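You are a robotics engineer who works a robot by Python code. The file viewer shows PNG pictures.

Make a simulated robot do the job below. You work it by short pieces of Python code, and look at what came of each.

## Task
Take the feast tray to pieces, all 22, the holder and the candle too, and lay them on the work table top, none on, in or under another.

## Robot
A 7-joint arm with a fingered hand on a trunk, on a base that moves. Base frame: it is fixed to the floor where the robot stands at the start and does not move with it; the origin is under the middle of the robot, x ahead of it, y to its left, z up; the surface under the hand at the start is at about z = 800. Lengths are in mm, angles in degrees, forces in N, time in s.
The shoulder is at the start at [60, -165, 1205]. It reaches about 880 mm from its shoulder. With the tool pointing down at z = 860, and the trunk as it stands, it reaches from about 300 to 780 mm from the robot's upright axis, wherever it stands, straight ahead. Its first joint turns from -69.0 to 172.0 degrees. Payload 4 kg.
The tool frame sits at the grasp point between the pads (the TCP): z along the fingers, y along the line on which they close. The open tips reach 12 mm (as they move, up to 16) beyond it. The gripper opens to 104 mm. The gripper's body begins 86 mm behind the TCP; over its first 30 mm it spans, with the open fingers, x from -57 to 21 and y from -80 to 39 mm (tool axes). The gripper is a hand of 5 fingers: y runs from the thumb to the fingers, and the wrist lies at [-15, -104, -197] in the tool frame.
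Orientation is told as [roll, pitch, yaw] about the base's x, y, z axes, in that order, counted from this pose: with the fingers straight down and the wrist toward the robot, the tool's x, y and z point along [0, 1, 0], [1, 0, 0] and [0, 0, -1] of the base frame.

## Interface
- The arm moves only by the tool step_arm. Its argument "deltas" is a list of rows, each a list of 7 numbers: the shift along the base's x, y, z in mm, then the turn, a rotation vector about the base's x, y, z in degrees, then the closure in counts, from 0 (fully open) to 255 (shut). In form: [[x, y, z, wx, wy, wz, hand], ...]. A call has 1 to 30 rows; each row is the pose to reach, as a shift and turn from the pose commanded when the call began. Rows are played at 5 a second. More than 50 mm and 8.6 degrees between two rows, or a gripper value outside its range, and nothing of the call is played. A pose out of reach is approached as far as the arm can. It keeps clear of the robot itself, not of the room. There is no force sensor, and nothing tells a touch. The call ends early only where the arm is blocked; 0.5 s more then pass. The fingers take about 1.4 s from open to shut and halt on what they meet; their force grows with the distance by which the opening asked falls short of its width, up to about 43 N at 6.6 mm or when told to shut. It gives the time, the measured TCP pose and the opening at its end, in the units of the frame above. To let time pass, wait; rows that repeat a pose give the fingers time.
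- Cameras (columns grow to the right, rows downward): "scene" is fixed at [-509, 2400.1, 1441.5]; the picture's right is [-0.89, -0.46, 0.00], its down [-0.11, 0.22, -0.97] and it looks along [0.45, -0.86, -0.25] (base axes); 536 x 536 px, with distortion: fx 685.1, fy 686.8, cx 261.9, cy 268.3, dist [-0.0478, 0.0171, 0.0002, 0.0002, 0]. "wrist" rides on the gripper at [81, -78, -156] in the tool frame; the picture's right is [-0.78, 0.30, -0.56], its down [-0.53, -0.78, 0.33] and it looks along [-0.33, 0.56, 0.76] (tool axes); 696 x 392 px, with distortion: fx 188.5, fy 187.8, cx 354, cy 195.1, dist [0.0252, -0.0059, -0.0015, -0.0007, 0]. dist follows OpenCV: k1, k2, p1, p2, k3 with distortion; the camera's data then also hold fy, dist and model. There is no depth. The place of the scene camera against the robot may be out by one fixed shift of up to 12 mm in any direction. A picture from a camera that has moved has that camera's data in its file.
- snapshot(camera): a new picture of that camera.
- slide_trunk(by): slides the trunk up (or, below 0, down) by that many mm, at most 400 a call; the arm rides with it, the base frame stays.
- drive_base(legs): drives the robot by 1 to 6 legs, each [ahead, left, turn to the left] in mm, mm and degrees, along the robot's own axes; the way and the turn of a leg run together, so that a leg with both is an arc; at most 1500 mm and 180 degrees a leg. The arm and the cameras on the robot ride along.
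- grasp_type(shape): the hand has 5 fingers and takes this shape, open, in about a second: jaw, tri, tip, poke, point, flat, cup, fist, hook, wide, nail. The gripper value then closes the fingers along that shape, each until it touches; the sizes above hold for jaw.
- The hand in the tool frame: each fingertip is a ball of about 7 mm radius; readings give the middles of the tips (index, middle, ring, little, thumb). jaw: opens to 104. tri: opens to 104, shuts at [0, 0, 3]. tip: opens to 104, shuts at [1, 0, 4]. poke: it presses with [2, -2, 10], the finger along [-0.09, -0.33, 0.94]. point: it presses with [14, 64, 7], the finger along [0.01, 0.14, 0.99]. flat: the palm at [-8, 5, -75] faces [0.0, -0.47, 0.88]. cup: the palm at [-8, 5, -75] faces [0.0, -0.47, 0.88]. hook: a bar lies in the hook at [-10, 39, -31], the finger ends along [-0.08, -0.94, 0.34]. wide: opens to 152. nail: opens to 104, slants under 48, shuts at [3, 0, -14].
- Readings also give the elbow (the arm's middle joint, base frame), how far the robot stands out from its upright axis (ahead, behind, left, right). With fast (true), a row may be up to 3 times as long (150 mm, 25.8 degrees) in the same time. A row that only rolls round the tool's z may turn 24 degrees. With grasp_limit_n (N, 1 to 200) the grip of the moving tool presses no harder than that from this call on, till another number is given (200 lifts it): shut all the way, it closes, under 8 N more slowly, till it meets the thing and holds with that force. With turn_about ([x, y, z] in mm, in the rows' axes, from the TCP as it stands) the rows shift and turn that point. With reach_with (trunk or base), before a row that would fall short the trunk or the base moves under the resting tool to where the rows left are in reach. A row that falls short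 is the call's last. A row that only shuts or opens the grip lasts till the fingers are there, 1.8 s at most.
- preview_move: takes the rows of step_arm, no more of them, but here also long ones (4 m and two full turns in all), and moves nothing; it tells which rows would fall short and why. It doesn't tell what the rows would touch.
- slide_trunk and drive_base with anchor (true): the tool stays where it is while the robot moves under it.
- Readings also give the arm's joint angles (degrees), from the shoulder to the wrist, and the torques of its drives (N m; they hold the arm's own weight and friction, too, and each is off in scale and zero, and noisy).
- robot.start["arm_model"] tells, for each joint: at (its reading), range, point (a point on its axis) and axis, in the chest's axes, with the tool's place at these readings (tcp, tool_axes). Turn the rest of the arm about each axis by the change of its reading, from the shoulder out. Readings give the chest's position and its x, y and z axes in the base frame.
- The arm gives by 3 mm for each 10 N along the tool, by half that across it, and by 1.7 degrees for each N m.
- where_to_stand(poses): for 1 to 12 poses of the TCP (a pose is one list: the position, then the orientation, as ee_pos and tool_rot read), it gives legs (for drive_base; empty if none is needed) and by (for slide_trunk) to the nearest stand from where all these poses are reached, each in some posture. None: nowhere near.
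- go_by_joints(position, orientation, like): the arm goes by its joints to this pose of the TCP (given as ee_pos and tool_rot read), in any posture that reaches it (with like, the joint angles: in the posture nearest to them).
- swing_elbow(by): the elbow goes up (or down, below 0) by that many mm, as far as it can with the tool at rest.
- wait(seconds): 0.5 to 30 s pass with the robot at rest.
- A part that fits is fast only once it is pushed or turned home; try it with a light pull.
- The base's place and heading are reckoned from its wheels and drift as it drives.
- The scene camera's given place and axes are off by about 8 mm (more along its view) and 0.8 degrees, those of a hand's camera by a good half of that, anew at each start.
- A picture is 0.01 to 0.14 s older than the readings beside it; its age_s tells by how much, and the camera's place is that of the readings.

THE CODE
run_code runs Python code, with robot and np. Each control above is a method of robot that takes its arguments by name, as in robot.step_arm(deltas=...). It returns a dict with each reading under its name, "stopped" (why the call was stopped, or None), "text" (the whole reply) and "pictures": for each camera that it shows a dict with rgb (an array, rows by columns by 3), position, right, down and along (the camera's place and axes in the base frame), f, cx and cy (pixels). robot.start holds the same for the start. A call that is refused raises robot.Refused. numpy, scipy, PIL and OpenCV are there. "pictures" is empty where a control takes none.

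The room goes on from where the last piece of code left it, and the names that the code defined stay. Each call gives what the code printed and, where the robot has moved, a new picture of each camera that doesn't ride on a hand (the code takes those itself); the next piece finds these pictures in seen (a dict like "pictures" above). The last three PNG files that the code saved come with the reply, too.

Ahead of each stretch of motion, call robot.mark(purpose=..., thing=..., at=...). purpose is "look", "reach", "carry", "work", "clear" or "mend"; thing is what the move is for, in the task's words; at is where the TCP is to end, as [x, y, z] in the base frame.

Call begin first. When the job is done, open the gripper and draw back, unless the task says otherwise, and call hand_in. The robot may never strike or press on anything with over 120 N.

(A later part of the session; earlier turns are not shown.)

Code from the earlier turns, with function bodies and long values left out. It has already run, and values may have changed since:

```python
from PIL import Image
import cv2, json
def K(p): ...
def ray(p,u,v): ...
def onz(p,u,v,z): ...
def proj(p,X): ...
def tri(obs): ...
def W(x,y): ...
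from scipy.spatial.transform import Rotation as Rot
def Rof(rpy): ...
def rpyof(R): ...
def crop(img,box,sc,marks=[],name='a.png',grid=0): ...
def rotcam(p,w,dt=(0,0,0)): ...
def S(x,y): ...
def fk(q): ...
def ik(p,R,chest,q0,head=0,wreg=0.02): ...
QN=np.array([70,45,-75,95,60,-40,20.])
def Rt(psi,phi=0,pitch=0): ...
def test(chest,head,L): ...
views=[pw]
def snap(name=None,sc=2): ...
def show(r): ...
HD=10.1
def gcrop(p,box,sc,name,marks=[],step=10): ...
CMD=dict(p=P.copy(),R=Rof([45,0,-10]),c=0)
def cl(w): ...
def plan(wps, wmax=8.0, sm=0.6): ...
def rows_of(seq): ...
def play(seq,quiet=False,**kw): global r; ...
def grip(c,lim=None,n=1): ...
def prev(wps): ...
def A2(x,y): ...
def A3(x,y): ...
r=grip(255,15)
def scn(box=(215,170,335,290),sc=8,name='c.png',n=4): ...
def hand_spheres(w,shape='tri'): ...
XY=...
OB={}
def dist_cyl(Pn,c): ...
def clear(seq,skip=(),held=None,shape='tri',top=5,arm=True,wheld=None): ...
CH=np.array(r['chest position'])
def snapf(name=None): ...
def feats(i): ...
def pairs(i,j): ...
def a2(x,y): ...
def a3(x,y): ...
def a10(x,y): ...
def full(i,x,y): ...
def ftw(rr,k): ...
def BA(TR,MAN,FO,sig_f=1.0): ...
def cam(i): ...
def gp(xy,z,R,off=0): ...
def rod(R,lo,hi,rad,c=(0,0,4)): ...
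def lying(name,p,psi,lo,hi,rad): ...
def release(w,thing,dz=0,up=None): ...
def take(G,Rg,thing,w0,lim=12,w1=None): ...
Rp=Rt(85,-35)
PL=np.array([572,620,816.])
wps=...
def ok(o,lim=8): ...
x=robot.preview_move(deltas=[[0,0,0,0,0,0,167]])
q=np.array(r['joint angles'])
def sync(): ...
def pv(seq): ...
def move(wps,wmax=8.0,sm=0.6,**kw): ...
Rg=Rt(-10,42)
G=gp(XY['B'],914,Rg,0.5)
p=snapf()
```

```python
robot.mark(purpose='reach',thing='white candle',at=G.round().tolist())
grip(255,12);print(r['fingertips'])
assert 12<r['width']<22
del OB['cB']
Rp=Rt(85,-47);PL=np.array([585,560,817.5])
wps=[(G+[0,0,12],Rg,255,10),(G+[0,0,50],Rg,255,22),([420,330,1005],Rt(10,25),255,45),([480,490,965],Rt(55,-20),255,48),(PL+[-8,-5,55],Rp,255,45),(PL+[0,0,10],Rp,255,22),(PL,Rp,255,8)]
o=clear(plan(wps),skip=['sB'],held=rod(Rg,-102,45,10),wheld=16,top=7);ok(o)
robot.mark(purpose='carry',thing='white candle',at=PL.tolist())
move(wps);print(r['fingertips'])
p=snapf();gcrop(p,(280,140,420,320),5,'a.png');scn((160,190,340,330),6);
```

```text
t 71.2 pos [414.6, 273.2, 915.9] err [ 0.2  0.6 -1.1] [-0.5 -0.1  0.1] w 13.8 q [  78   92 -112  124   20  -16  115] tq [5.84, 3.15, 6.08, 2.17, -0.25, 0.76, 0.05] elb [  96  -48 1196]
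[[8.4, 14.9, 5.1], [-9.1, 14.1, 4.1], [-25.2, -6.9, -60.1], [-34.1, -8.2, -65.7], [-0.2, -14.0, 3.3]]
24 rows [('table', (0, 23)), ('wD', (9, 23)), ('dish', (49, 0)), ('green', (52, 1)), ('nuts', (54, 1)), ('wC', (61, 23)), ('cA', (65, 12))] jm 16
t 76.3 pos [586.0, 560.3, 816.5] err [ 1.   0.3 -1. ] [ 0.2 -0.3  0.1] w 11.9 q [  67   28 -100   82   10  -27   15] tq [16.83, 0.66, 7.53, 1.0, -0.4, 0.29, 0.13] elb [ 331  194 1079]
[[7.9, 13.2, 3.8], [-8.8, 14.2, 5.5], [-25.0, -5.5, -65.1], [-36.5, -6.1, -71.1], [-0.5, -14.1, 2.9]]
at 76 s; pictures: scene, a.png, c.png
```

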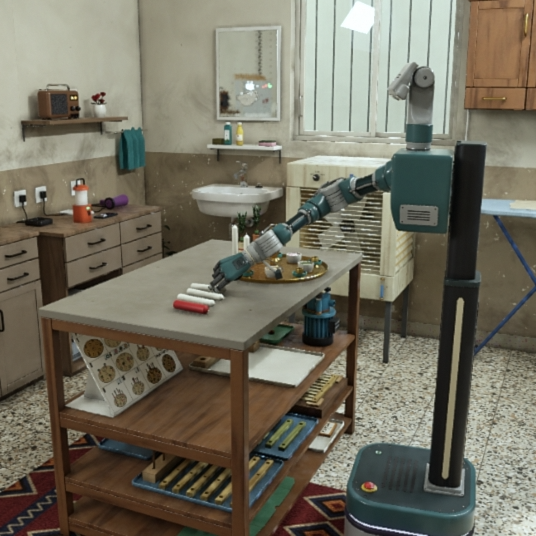

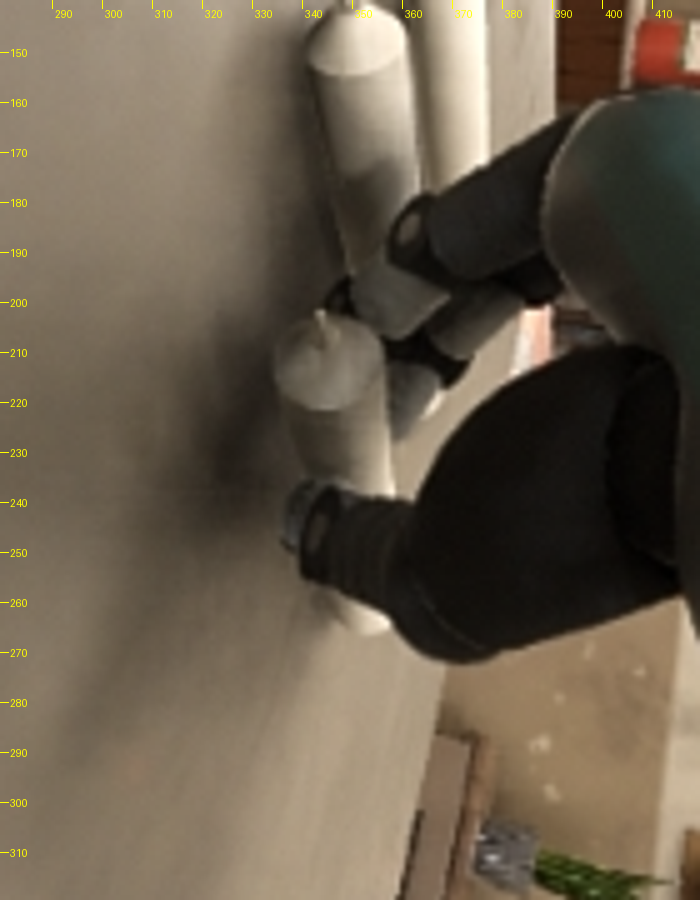

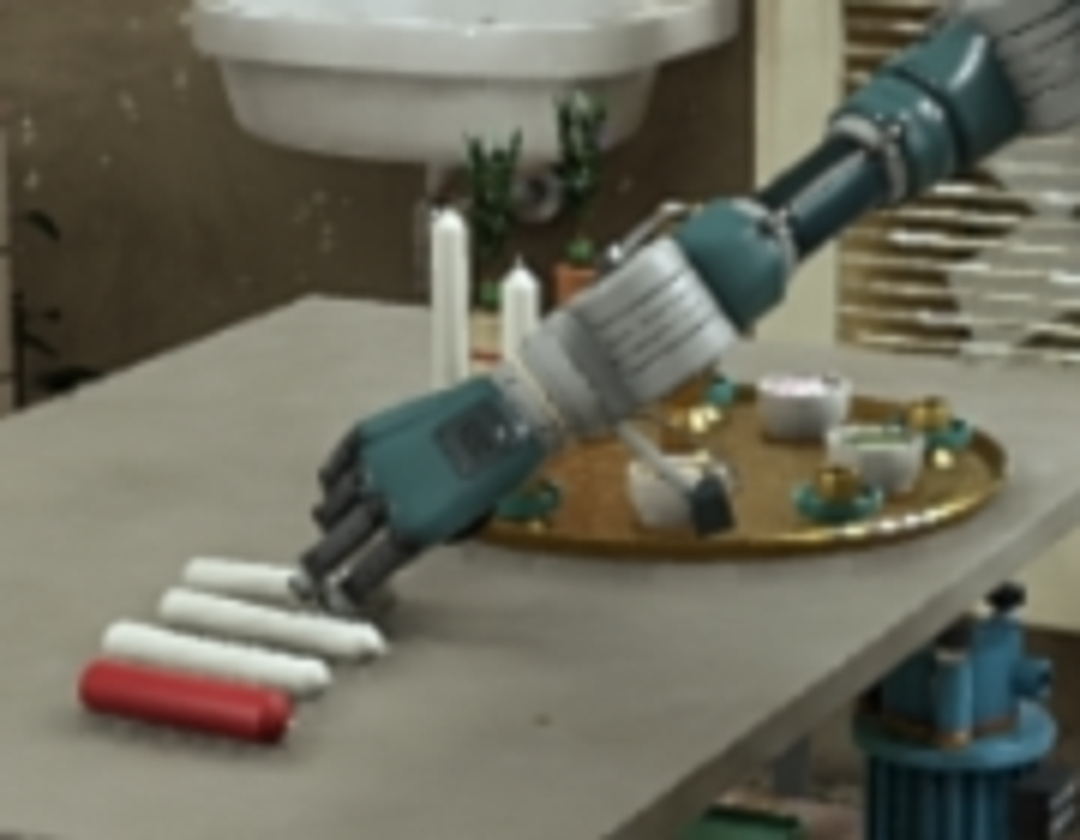

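```python
release(33,'white candle');lying('wB',PL,85,-102,45,10)
def T3(*obs): 
    X,res=tri([(cam(o[0]),o[1],o[2]) for o in obs]);return X.round(1),res
def c14(x,y): return (14,220+(x+.5)/5-.5,120+(y+.5)/5-.5)
print('v1',T3(a10(382,436),full(14,440,583)));print('band1',T3(a10(368,418),full(14,428,578)))
print('v2',T3(a10(704,336),c14(424,656),a2(749,234)));print('band2',T3(a10(693,316),c14(405,640),a2(745,231)))
print('socket',T3(a10(466,458),full(14,437,700)));print('spout',T3(a10(793,368),c14(561,653)))
print('sp2 top',T3(a10(640,62),c14(238,383)));print('sp1 top',T3(a10(234,185),full(14,303,504)))
gcrop(views[14],(120,190,340,392),5,'a.png')
```

```text
t 78.0 pos [586.6, 560.8, 817.7] err [1.6 0.8 0.2] [ 0.2 -0.3 -0. ] w 35.8 q [  67   28 -100   82   10  -27   15] tq [16.58, 0.67, 7.22, 1.2, -0.35, 0.21, 0.06] elb [ 327  191 1082]
v1 (array([644. , 279.8, 910. ]), [0.1, 0.1])
band1 (array([644.9, 279.9, 920.8]), [0.3, 0.3])
v2 (array([660.7, 137. , 908.4]), [0.4, 0.4, 0.3])
band2 (array([656.3, 136. , 922.9]), [0.5, 2.3, 2.1])
socket (array([550.9, 195.7, 969.4]), [0.1, 0.1])
spout (array([665.7, 105.3, 873.7]), [0.2, 0.2])
sp2 top (array([ 674.3,  121.9, 1021. ]), [1.8, 1.8])
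sp1 top (array([ 654.4,  264.6, 1023.4]), [1.0, 1.0])
at 78 s; pictures: scene, a.png
```

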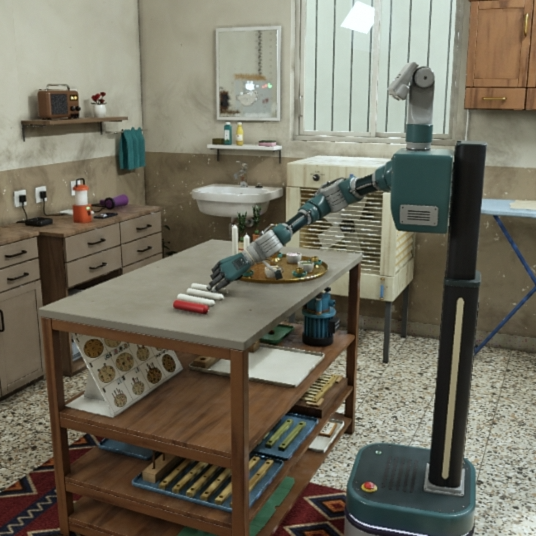

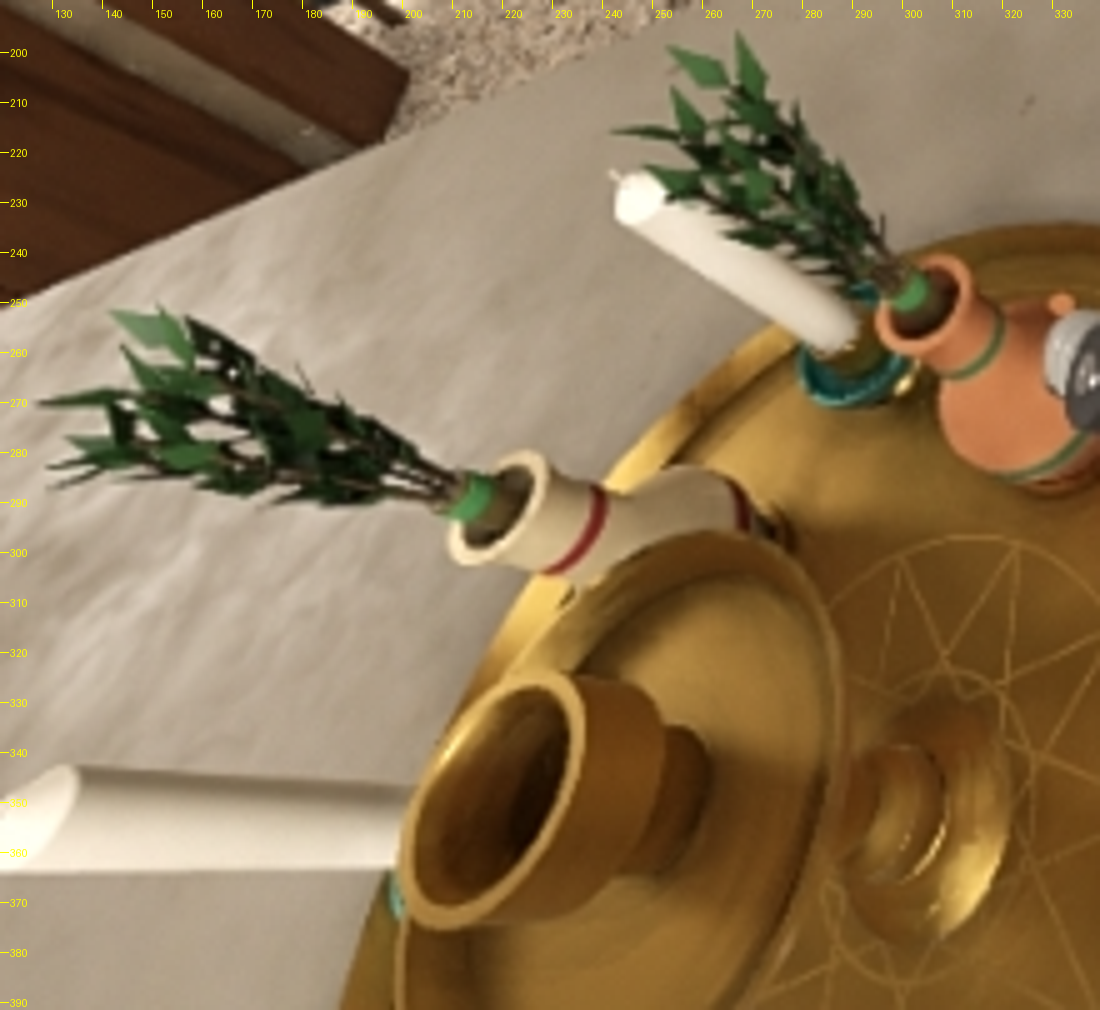

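```python
XY.update(v1=(644.3,279.8),v2=(660.5,137),c=(551,195.8))
for k in('v1','v2'):
    OB[k]=[(*XY[k],35,800,862),(*XY[k],24,800,880),(*XY[k],15,800,911)];OB['sp'+k[1]]=[(*XY[k],7,900,945),(*XY[k],18,945,975),(*XY[k],28,975,1028)]
OB['v2'].append((665.7,105.3,5,850,876))
OB['socket']=[(*XY['c'],19,930,970)];OB['dish']=[(*XY['c'],51,918,942)];OB['stem']=[(*XY['c'],16,800,930),(*XY['c'],27,800,825)]
def scan(xy,z,skip,psis,phis,w=45,shape='tri'):
    for phi in phis:
        for psi in psis:
            R=Rt(psi,phi);g=gp(xy,z,R);S=hand_spheres(w,shape);Pn=g+S[:,:3]@R.T
            q,e,el=ik(g,R,CH,QN,HD)
            d=sorted((round(min((dist_cyl(Pn,cy)-S[:,3]).min() for cy in cs)),k) for k,cs in OB.items() if k not in skip)[:2]
            print(psi,phi,d,q.round().astype(int),round(e,1),el.round())
print('A');scan(XY['A'],912,['cA'],[-70,-55,-40,-25,-10],[35,48])
print('E');scan(XY['E'],920,['cE'],[-80,-60,20,35,50],[30,45])
print('sp2');scan(XY['v2'],926,['sp2','v2'],[-45,-30,-15,0],[45,60])
```

```text
A
-70 35 [(34, 'sp1'), (41, 'v1')] [ 42  35 -49 100   4 -99 129] 0.0 [ 245.  153. 1004.]
-55 35 [(25, 'sp1'), (30, 'dish')] [ 44  44 -53 104  12 -84 123] 0.0 [ 234.  107. 1032.]
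-40 35 [(16, 'dish'), (17, 'sp1')] [ 42  50 -52 105  20 -69 112] 0.0 [ 218.   76. 1048.]
-25 35 [(12, 'dish'), (12, 'sp1')] [ 44  56 -54 102  32 -53  96] 0.0 [ 209.   55. 1070.]
-10 35 [(4, 'sp1'), (17, 'dish')] [ 52  60 -63  96  52 -39  74] 0.0 [ 213.   43. 1100.]
-70 48 [(40, 'dish'), (40, 'sp1')] [ 29  32 -39 105 -12 -89 131] 0.0 [199. 158. 959.]
-55 48 [(25, 'dish'), (30, 'sp1')] [ 25  38 -34 108  -3 -74 121] 0.0 [177. 121. 967.]
-40 48 [(7, 'dish'), (19, 'sp1')] [ 19  38 -22 107  10 -59 100] 0.0 [152. 113. 957.]
-25 48 [(-4, 'dish'), (13, 'sp1')] [ 24  50 -31 102  31 -43  91] 0.0 [ 165.   64. 1011.]
-10 48 [(-6, 'dish'), (4, 'sp1')] [ 45  61 -59  93  62 -24  70] 0.0 [ 195.   33. 1091.]
E
-80 30 [(-27, 'sp1'), (0, 'sp2')] [ 61  37 -56  64  18 -82 122] 0.1 [ 294.  153. 1081.]
-60 30 [(-19, 'sp2'), (-4, 'sp1')] [ 60  46 -60  70  28 -66 109] 0.0 [ 272.  107. 1094.]
20 30 [(-29, 'sp2'), (40, 'v2')] [ 76  31 -52   7 105 -66 -38] 19.1 [ 329.  186. 1147.]
35 30 [(-11, 'sp2'), (36, 'v2')] [ 77  32 -61   7 114 -72 -49] 47.3 [ 330.  187. 1151.]
50 30 [(4, 'sp2'), (37, 'v2')] [ 78  31 -62   7 112 -78 -59] 74.4 [ 332.  190. 1155.]
-80 45 [(-20, 'sp1'), (0, 'sp2')] [ 50  39 -49  74   5 -75 134] 0.0 [ 263.  133. 1044.]
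-60 45 [(-16, 'sp2'), (4, 'sp1')] [ 44  46 -42  77  14 -56 116] 0.0 [ 234.   97. 1042.]
20 45 [(-22, 'sp2'), (33, 'v2')] [ 73  34 -54   7 119 -70 -36] 41.9 [ 321.  173. 1134.]
35 45 [(-4, 'sp2'), (32, 'v2')] [ 74  33 -56   7 118 -76 -43] 74.7 [ 324.  176. 1140.]
50 45 [(13, 'sp2'), (35, 'v2')] [ 76  32 -61   7 119 -82 -52] 105.7 [ 327.  182. 1147.]
sp2
-45 45 [(15, 'dish'), (35, 'socket')] [ 36  64 -41  81  40 -36  96] 0.0 [ 171.   19. 1089.]
-30 45 [(23, 'dish'), (52, 'socket')] [ 50  68 -60  72  82 -23  55] 0.0 [ 183.   13. 1124.]
-15 45 [(31, 'dish'), (63, 'socket')] [ 47  60 -45  57 109 -39  10] 0.0 [ 202.   36. 1096.]
0 45 [(41, 'dish'), (58, 'cE')] [ 56  49 -36  33 109 -62 -16] 0.0 [ 254.   85. 1093.]
-45 60 [(11, 'dish'), (38, 'socket')] [ 16  48  -6  80  44 -29  76] 0.0 [139.  61. 996.]
-30 60 [(23, 'dish'), (55, 'socket')] [ 31  62 -35  68 110 -20  26] 0.0 [ 164.   23. 1073.]
-15 60 [(33, 'dish'), (65, 'socket')] [ 38  52 -23  48 116 -47  -2] 0.0 [ 203.   61. 1050.]
0 60 [(41, 'dish'), (59, 'cE')] [ 64  42 -27   7 113 -73 -28] 6.5 [ 289.  123. 1109.]
at 78 s; pictures: none, as the robot has not moved
```

```python
scan(XY['c'],958,['socket','dish','stem'],range(-100,121,20),[0],w=55)
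```

```text
-100 0 [(47, 'sp1'), (70, 'sp2')] [  85   46  -91   76   63 -113  136] 0.0 [ 298.  111. 1188.]
-80 0 [(56, 'sp2'), (65, 'sp1')] [  72   50  -72   87   46 -113  116] 0.0 [ 275.   88. 1144.]
-60 0 [(43, 'sp2'), (74, 'sp1')] [  71   57  -72   95   44 -102  102] 0.0 [ 251.   60. 1149.]
-40 0 [(37, 'sp2'), (76, 'sp1')] [ 70  63 -72 100  44 -89  86] 0.0 [ 225.   35. 1156.]
-20 0 [(37, 'sp2'), (65, 'sp1')] [ 69  69 -73 102  48 -74  68] 0.0 [ 200.   14. 1164.]
0 0 [(40, 'sp2'), (50, 'sp1')] [ 70  73 -74 101  58 -60  45] 0.0 [ 181.    2. 1173.]
20 0 [(36, 'sp2'), (40, 'sp1')] [ 70  74 -74  96  76 -51  14] 0.0 [ 174.   -2. 1176.]
40 0 [(34, 'sp2'), (39, 'sp1')] [ 66  72 -68  88  95 -54 -19] 0.0 [ 181.    3. 1167.]
60 0 [(38, 'sp1'), (41, 'sp2')] [ 63  67 -60  78 105 -66 -47] 0.0 [ 201.   18. 1149.]
80 0 [(42, 'sp1'), (46, 'sp2')] [ 63  60 -55  66 108 -82 -69] 0.0 [ 231.   45. 1136.]
100 0 [(35, 'sp1'), (51, 'sp2')] [ 67  52 -54  53 106 -97 -89] 0.0 [ 265.   79. 1135.]
120 0 [(38, 'sp1'), (42, 'sp2')] [  73   44  -57   41  100 -110 -110] 0.0 [ 296.  118. 1144.]
at 78 s; pictures: none, as the robot has not moved
```

```python
Rg=Rt(-20,0);G=np.array([*XY['c'],963.])
wps=[(PL+[-5,-5,45],Rp,cl(36),25),([510,450,1000],Rt(50,-25),cl(60),48),([520,270,1050],Rt(5,-5),None,48),(G+[0,0,55],Rg,None,40),(G,Rg,cl(54),20)]
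ok(clear(plan(wps),skip=['socket','wB','wD']))
robot.mark(purpose='reach',thing='holder socket',at=G.round().tolist())
move(wps);grip(255,15);print(r['fingertips'])
p=snapf();gcrop(p,(260,140,440,320),5,'a.png')
robot.mark(purpose='work',thing='holder socket',at=(G+[0,0,5]).round().tolist())
move([(G+[0,0,5],Rg,255,3)]);print(r['fingertips'])
p=snapf();gcrop(p,(260,140,440,320),5,'b.png');scn();
```

```text
21 rows [('dish', (10, 20)), ('table', (10, 0)), ('stem', (27, 20)), ('sp2', (36, 18)), ('sp1', (46, 15))] jm 29
t 83.3 pos [552.5, 196.2, 964.2] err [1.5 0.4 1.2] [-0.3 -0.1  0.3] w 54.0 q [ 77  69 -84 103  50 -71  71] tq [13.14, 2.1, 8.36, -0.22, -0.62, 0.18, 0.0] elb [ 220    5 1181]
t 85.0 pos [551.4, 195.6, 964.2] err [ 0.4 -0.2  1.2] [-0.3 -0.2  0.3] w 30.3 q [ 77  69 -84 103  50 -71  72] tq [12.32, 3.15, 8.21, 1.01, -0.45, 0.13, 0.05] elb [ 220    5 1181]
[[8.5, 21.7, 4.1], [-8.4, 22.6, 3.7], [-25.0, -6.6, -59.8], [-35.0, -7.6, -64.9], [1.0, -22.2, 3.0]]
t 86.1 pos [552.5, 196.5, 964.7] err [ 1.5  0.7 -3.3] [-0.2  0.2 -0.2] w 28.8 q [ 77  69 -84 103  50 -71  72] tq [15.97, 2.74, 10.63, 0.91, -0.84, 0.09, 0.06] elb [ 216    2 1183]
[[9.8, 20.8, 4.4], [-8.4, 22.6, 3.7], [-24.8, -4.7, -65.4], [-38.1, -7.0, -71.0], [1.0, -22.2, 3.0]]
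at 86 s; pictures: scene, a.png, b.png, c.png
```

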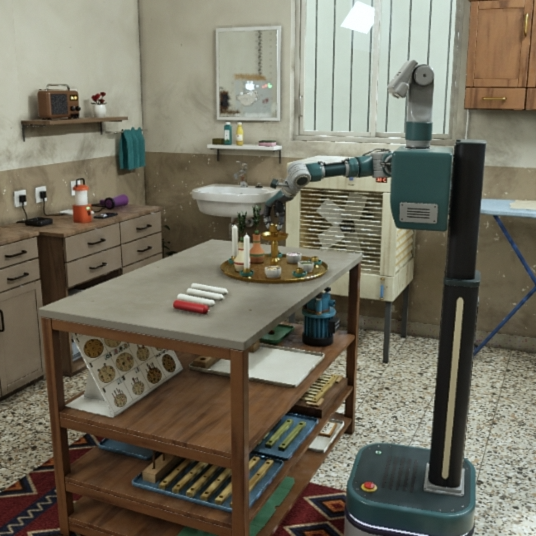

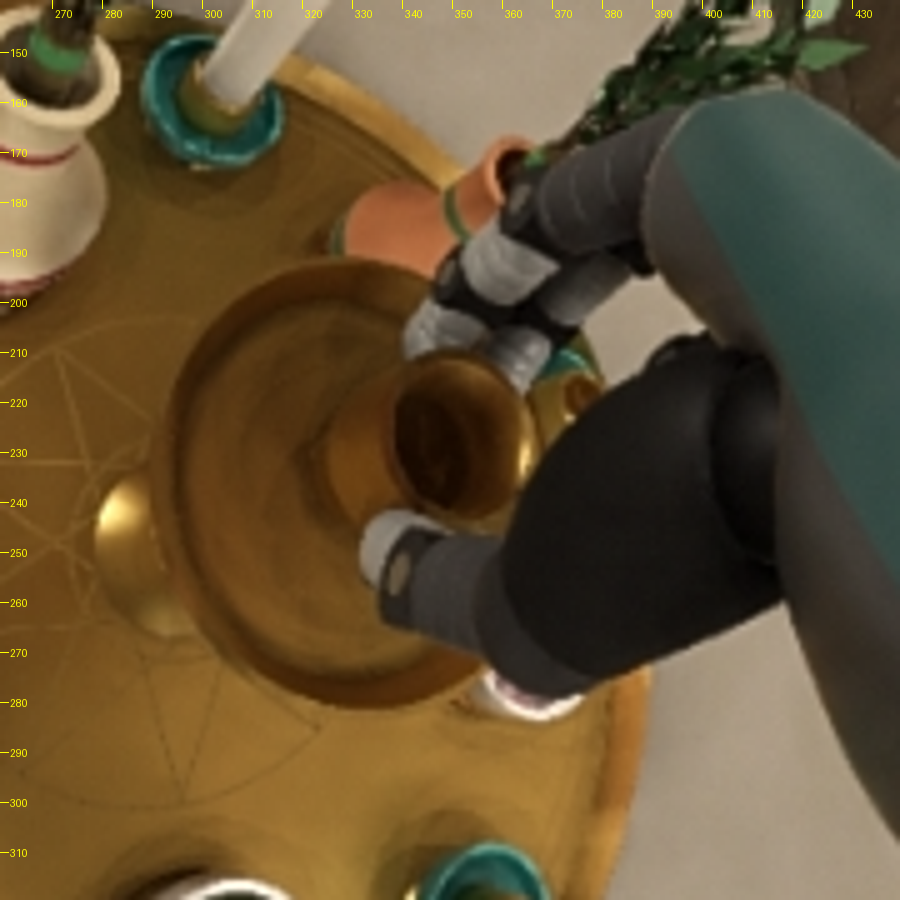

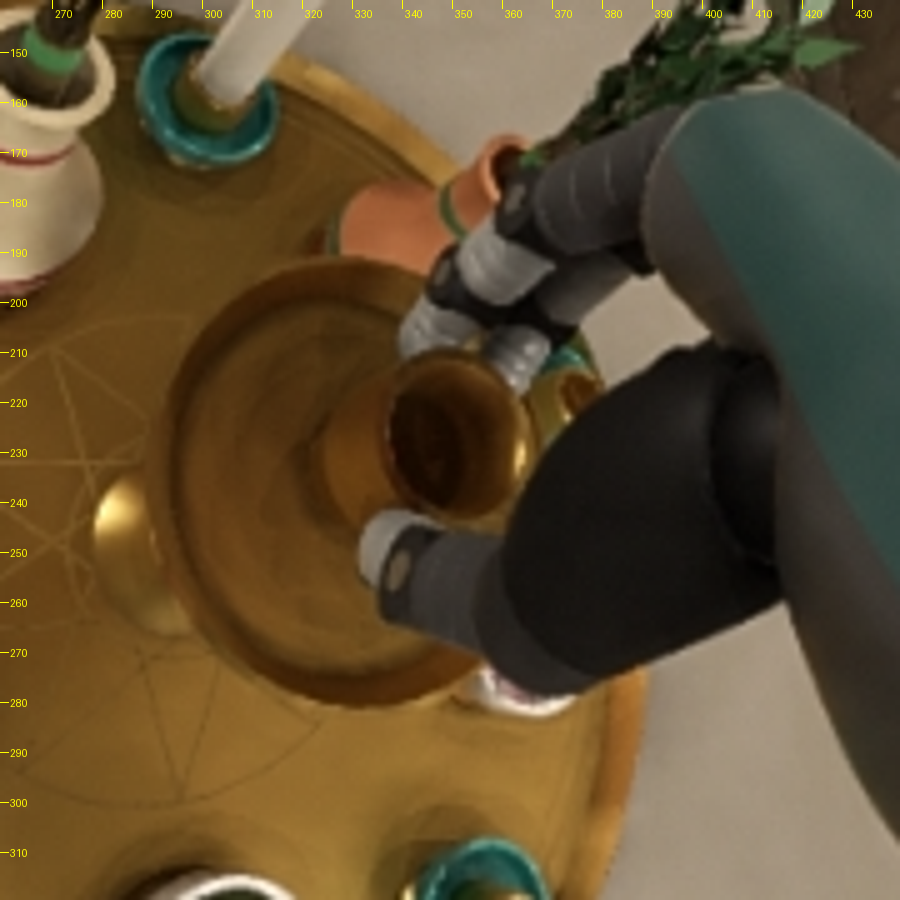

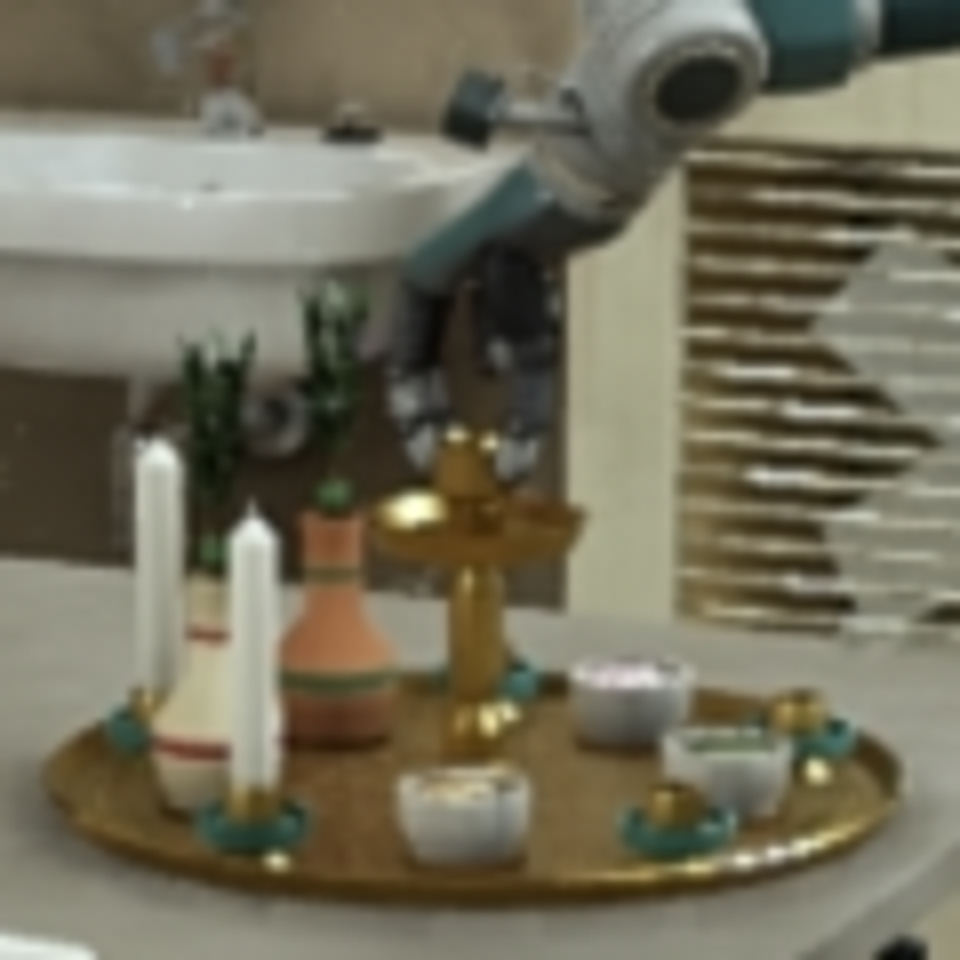

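```python
robot.mark(purpose='work',thing='holder socket',at=(G+[0,0,3]).round().tolist())
move([(G+[0,0,2.5],Rt(-15,0),255,3),(G+[0,0,3],Rt(20,0),255,3)],wmax=7);print(r['fingertips'])
p=snapf();i=len(views)-1
def chk(i,name,box=(220,100,460,360),sc=4):
    gcrop(cam(i),box,sc,name,proj(cam(i),[[*XY[k],823] for k in 'ABCDE']+[[*XY[k],837] for k in('nuts','green','pink')]+[[*XY[k],909.5] for k in('v1','v2')]+[[*XY['c'],969.5]]))
chk(i,'a.png');chk(i-1,'b.png');scn();
```

```text
t 88.0 pos [552.3, 196.4, 964.6] err [ 1.3  0.6 -1.4] [-0.3 -0.1 -0.4] w 28.1 q [ 75  74 -82  97  75 -49  17] tq [12.65, 3.46, 10.12, 1.1, 0.34, 0.87, 0.07] elb [ 190  -14 1186]
[[9.8, 20.8, 4.4], [-8.4, 22.6, 3.7], [-24.8, -4.7, -65.4], [-38.1, -7.0, -71.0], [0.5, -22.0, 3.2]]
at 88 s; pictures: scene, a.png, b.png, c.png
```

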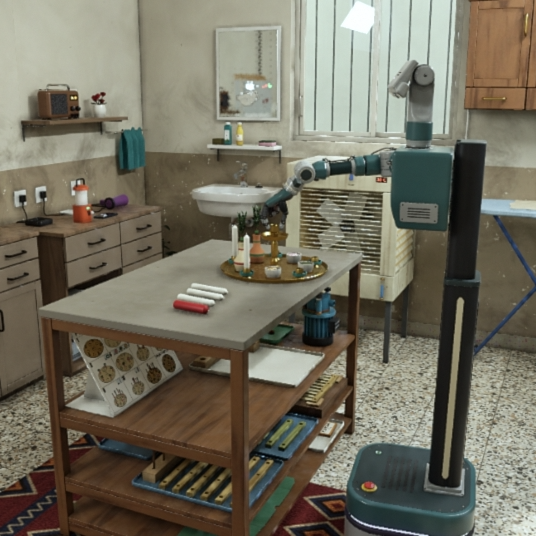

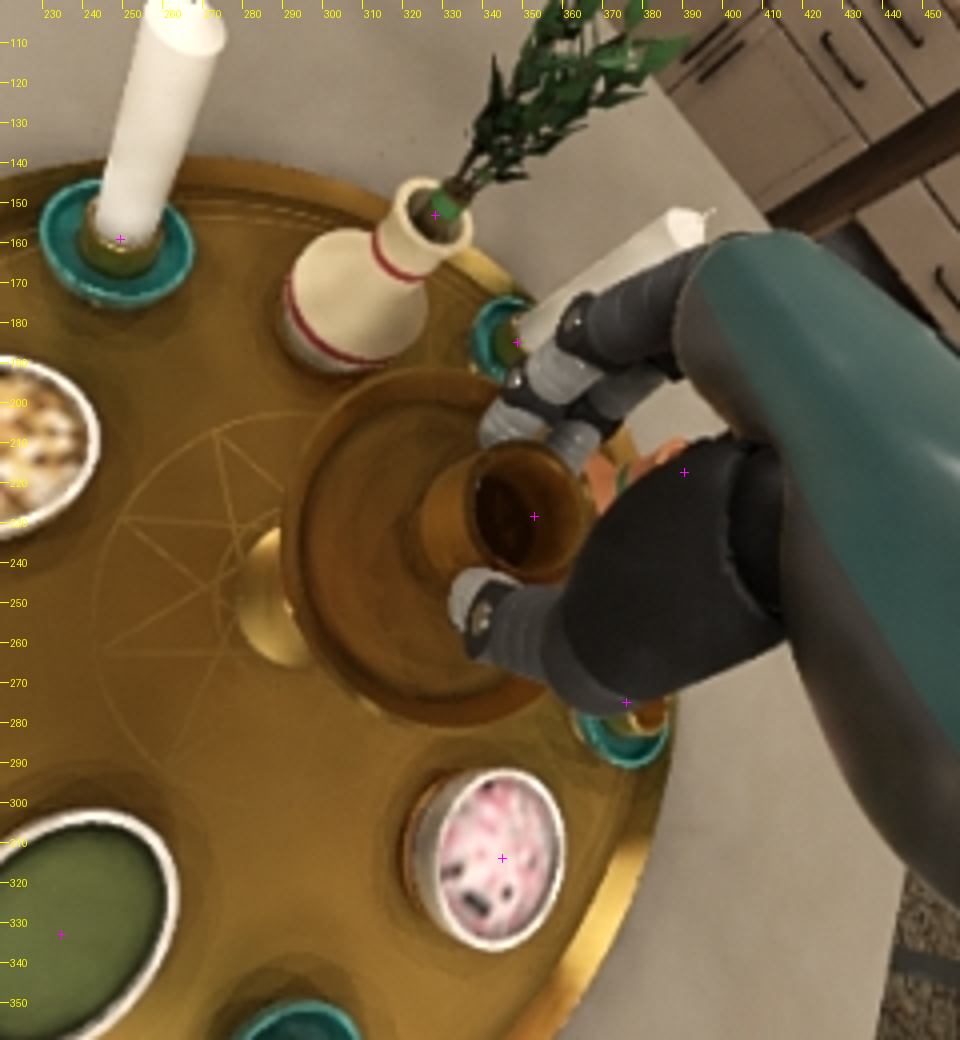

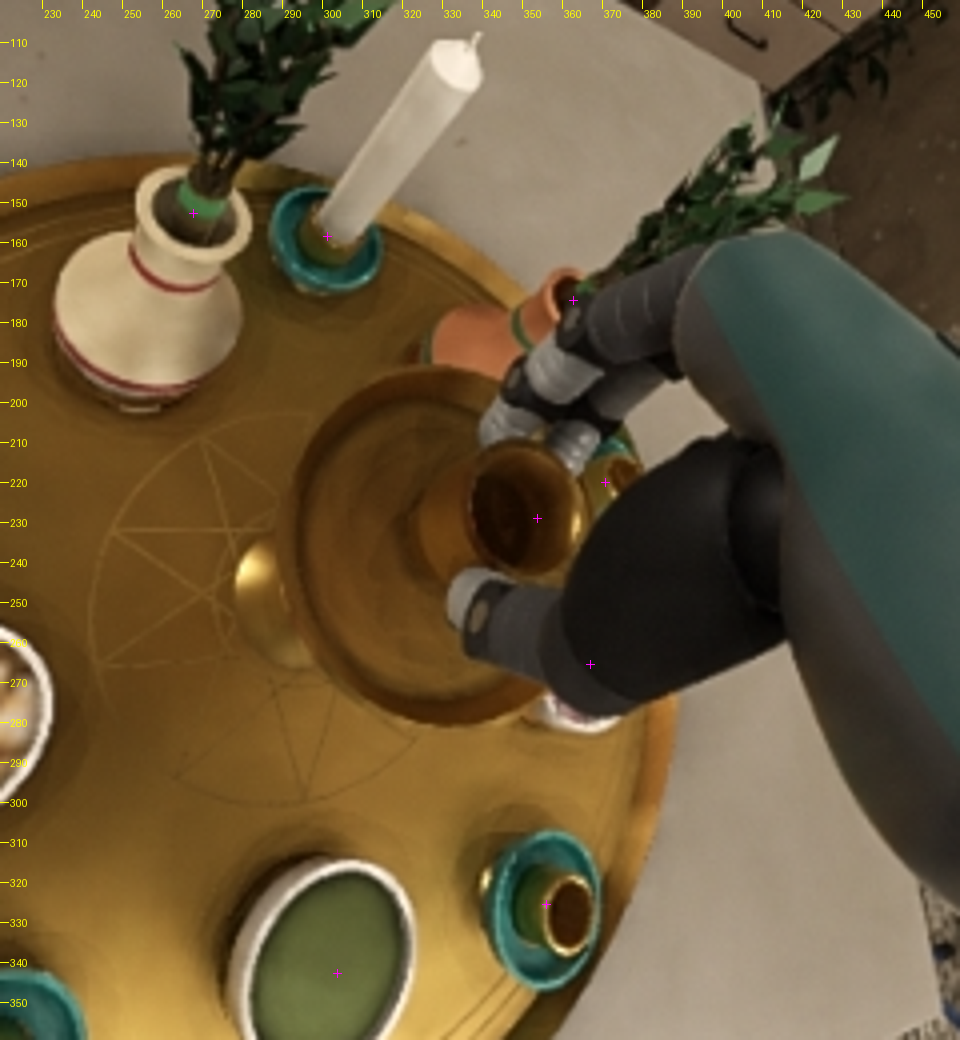

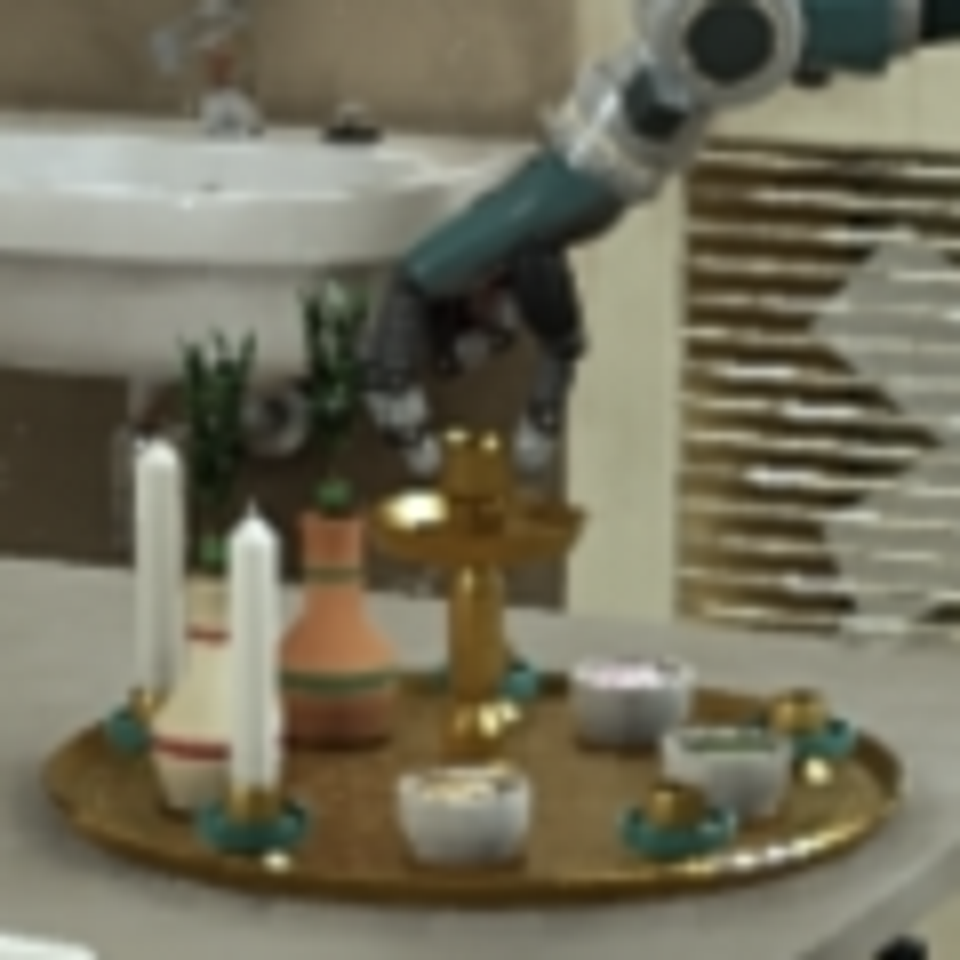

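```python
move([(G+[0,0,4.5],Rt(115,0),255,3)],wmax=8.2);print(r['fingertips'])
p=snapf();i=len(views)-1;chk(i,'a.png');scn();
def enh(i):
    a=cv2.resize(views[i]['rgb'][185:290,280:385],None,fx=5,fy=5,interpolation=cv2.INTER_CUBIC).astype(float)
    g=a.mean(2);h=g/cv2.GaussianBlur(g,(0,0),25);return np.clip(128+(h-1)*500,0,255)
Image.fromarray(np.hstack([enh(j) for j in (i-2,i-1,i)]).astype(np.uint8)).save('b.png')
```

```text
t 90.9 pos [551.2, 195.6, 965.4] err [ 0.2 -0.2 -2.1] [ 0.3 -0.6 -0.4] w 27.0 q [  79   50  -77   48  118  -99 -105] tq [19.04, 2.63, 7.63, 1.48, 1.58, -1.2, 0.15] elb [ 297   79 1165]
[[8.6, 18.9, 3.9], [-9.4, 21.5, 4.5], [-24.8, -4.7, -65.4], [-38.1, -7.0, -71.0], [0.3, -23.6, 3.4]]
at 91 s; pictures: scene, a.png, c.png, b.png
```

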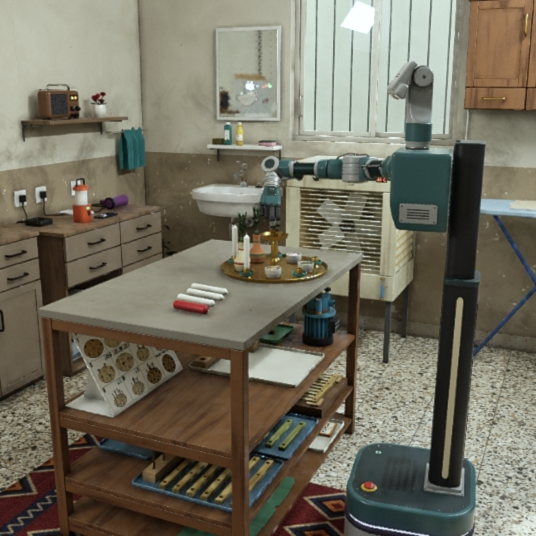

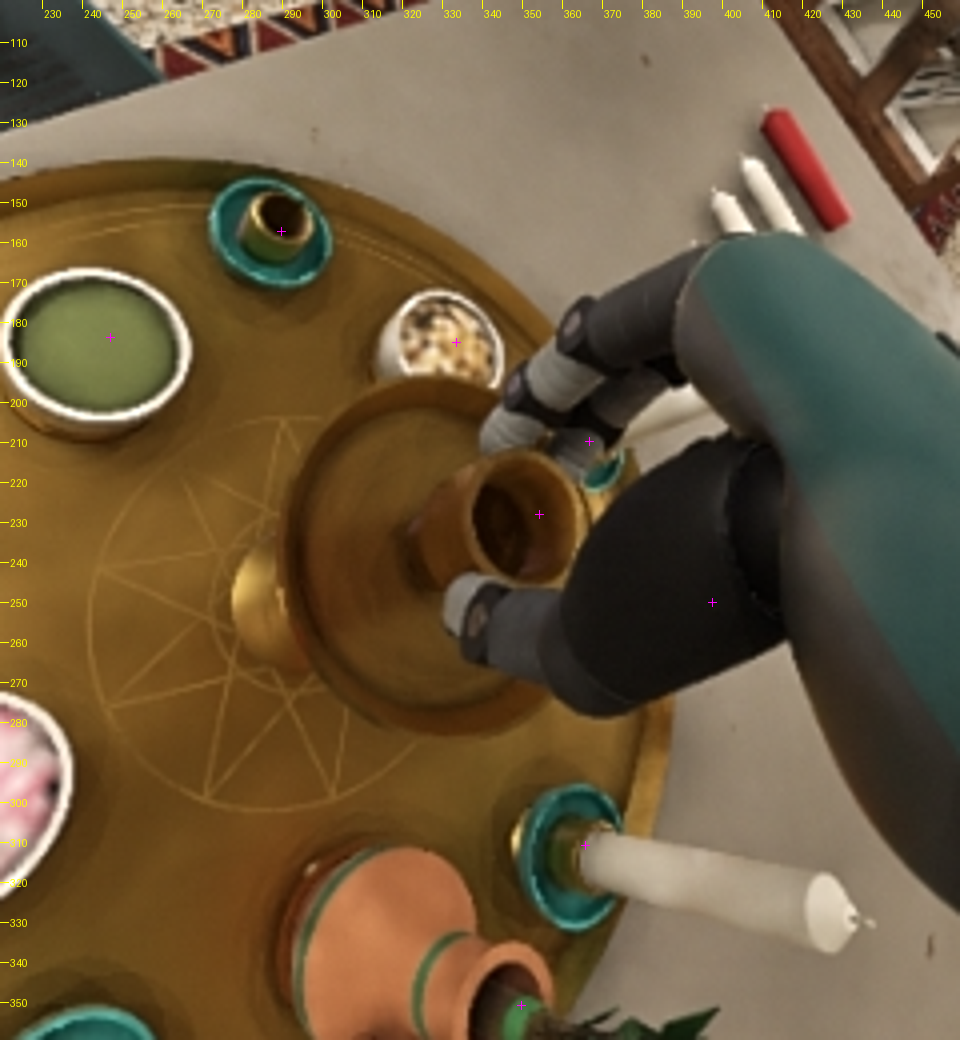

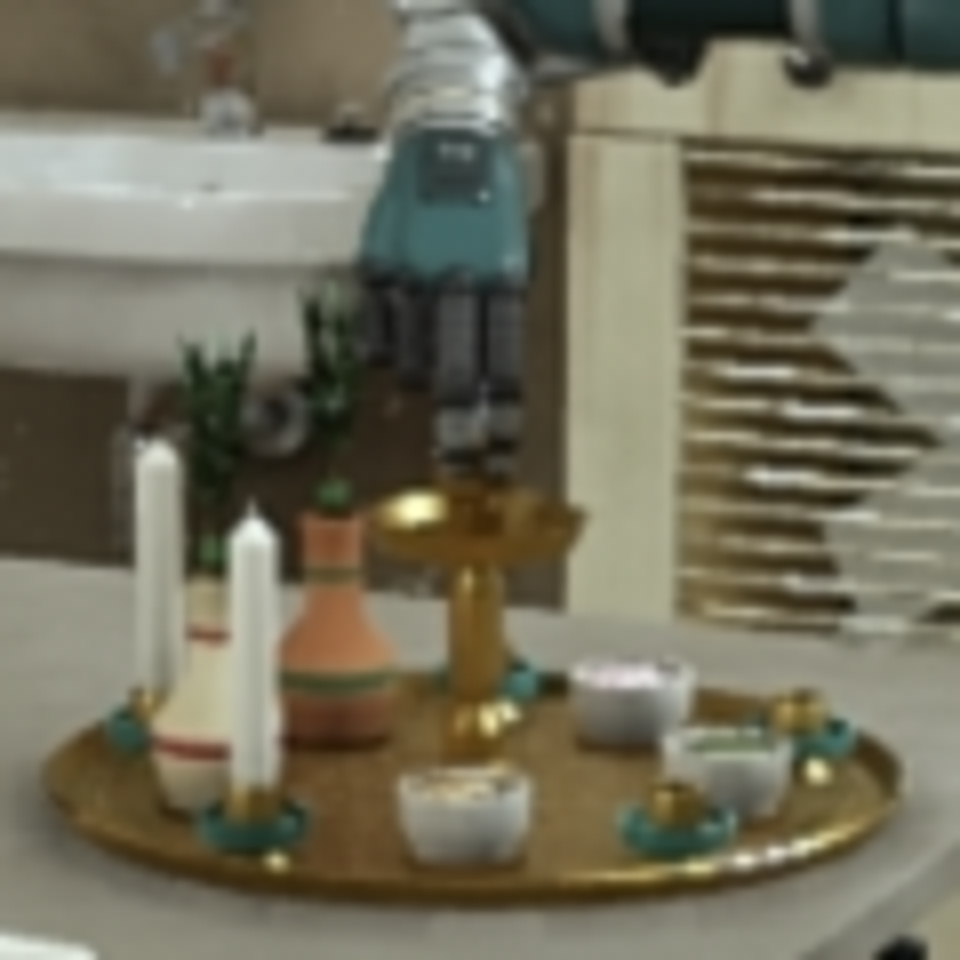

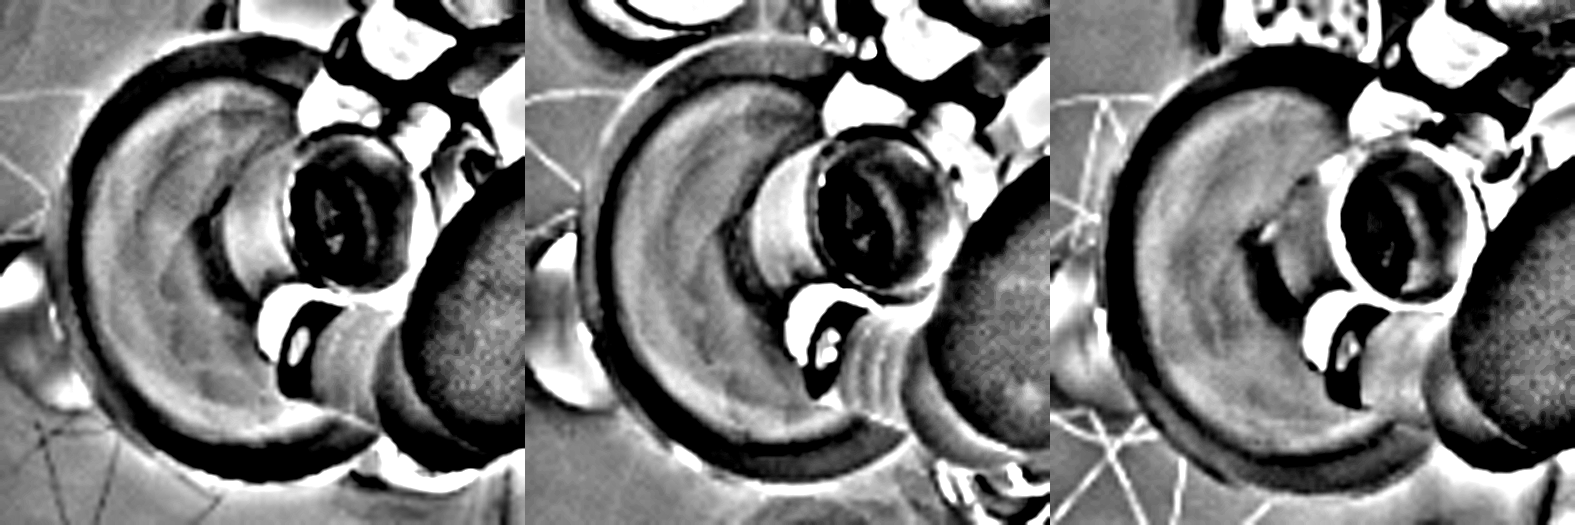

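```python
def roll(a0,a1,step,p,c):
    n=int(np.ceil(abs(a1-a0)/step))+1
    s=np.r_[0.5,np.ones(n-2),0.5].cumsum();s/=s[-1]
    return [(np.array(p,float),Rt(a0+(a1-a0)*k,0),c) for k in s]
def stroke(zg,a0=-80,a1=118,wopen=50,lim=15,pull=3.0,cur=None,xy=None):
    xy=XY['c'] if xy is None else xy
    cur=rpyof(CMD['R'])[2] if cur is None else cur
    g=np.array([*xy,zg])
    back=[(g,CMD['R'],cl(wopen))]*2+roll(cur,a0,16,g,cl(wopen))
    assert pv(back);play(back,quiet=True)
    grip(255,lim);z0=r['ee_pos'][2]
    g2=g+[0,0,pull]
    fw=[(g2,CMD['R'],255)]+roll(a0,a1,12,g2,255)
    assert pv(fw);play(fw);print('rise',round(r['ee_pos'][2]-z0,1),r['fingertips'])
robot.mark(purpose='work',thing='holder socket',at=[551,196,967])
stroke(964.5,pull=4.5)
p=snapf();i=len(views)-1;chk(i,'a.png');scn();
```

```text
would fall short: row 15, 16 (row 15: joint 6, 7 at its end (1 is at the shoulder); short by 2.0 mm and 99.0 degrees; another posture of the arm reaches the last pose; with reach_with the robot looks for a place from which the rows are in reach)
fingertips at the last pose, as now bent (base frame): [[563.0, 179.0, 960.0], [545.0, 173.0, 960.0], [526.0, 196.0, 1030.0], [514.0, 195.0, 1036.0], [548.0, 220.0, 961.0]]
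Traceback (most recent call last):
  File "code44", line 17, in <module>
    stroke(964.5,pull=4.5)
    ~~~~~~^^^^^^^^^^^^^^^^
  File "code44", line 11, in stroke
    assert pv(back);play(back,quiet=True)
           ~~^^^^^^
AssertionError
at 91 s; pictures: scene
```

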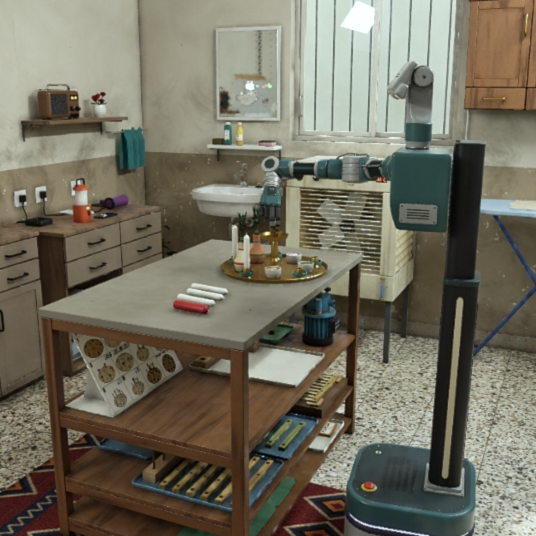

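```python
def rows_of(seq):
    out=[];last=np.zeros(3)
    for p,R,c in seq:
        w=np.degrees(Rot.from_matrix(R@CMD['R'].T).as_rotvec());a=np.linalg.norm(w)
        if a>1e-6:
            w2=w*(a-360)/a
            if np.linalg.norm(w2-last)<np.linalg.norm(w-last): w=w2
        last=w;out.append([*map(float,(p-CMD['p']).round(2)),*map(float,w.round(3)),int(round(c))])
    return out
stroke(964.5,pull=4.5)
p=snapf();i=len(views)-1;chk(i,'a.png');scn();
```

```text
t 95.9 pos [551.3, 196.0, 965.0] err [0.3 0.2 0.5] [-0.2  0.3 -0.1] w 30.5 q [  79   51  -82   87   52 -110  120] tq [16.17, 0.87, 7.76, 0.72, -0.42, -0.18, 0.03] elb [ 291   78 1165]
t 100.1 pos [554.9, 197.1, 967.6] err [ 3.9  1.3 -1.4] [ 0.3 -0.8 -0.6] w 26.5 q [  80   49  -78   47  118 -101 -108] tq [19.41, 2.78, 6.47, 0.63, 1.17, -1.9, 0.26] elb [ 301   84 1166]
rise 2.6 [[7.7, 21.3, 4.5], [-9.7, 19.0, 4.0], [-25.2, -3.6, -65.3], [-36.4, -5.1, -70.7], [0.2, -24.1, 3.1]]
at 100 s; pictures: scene, a.png, c.png
```

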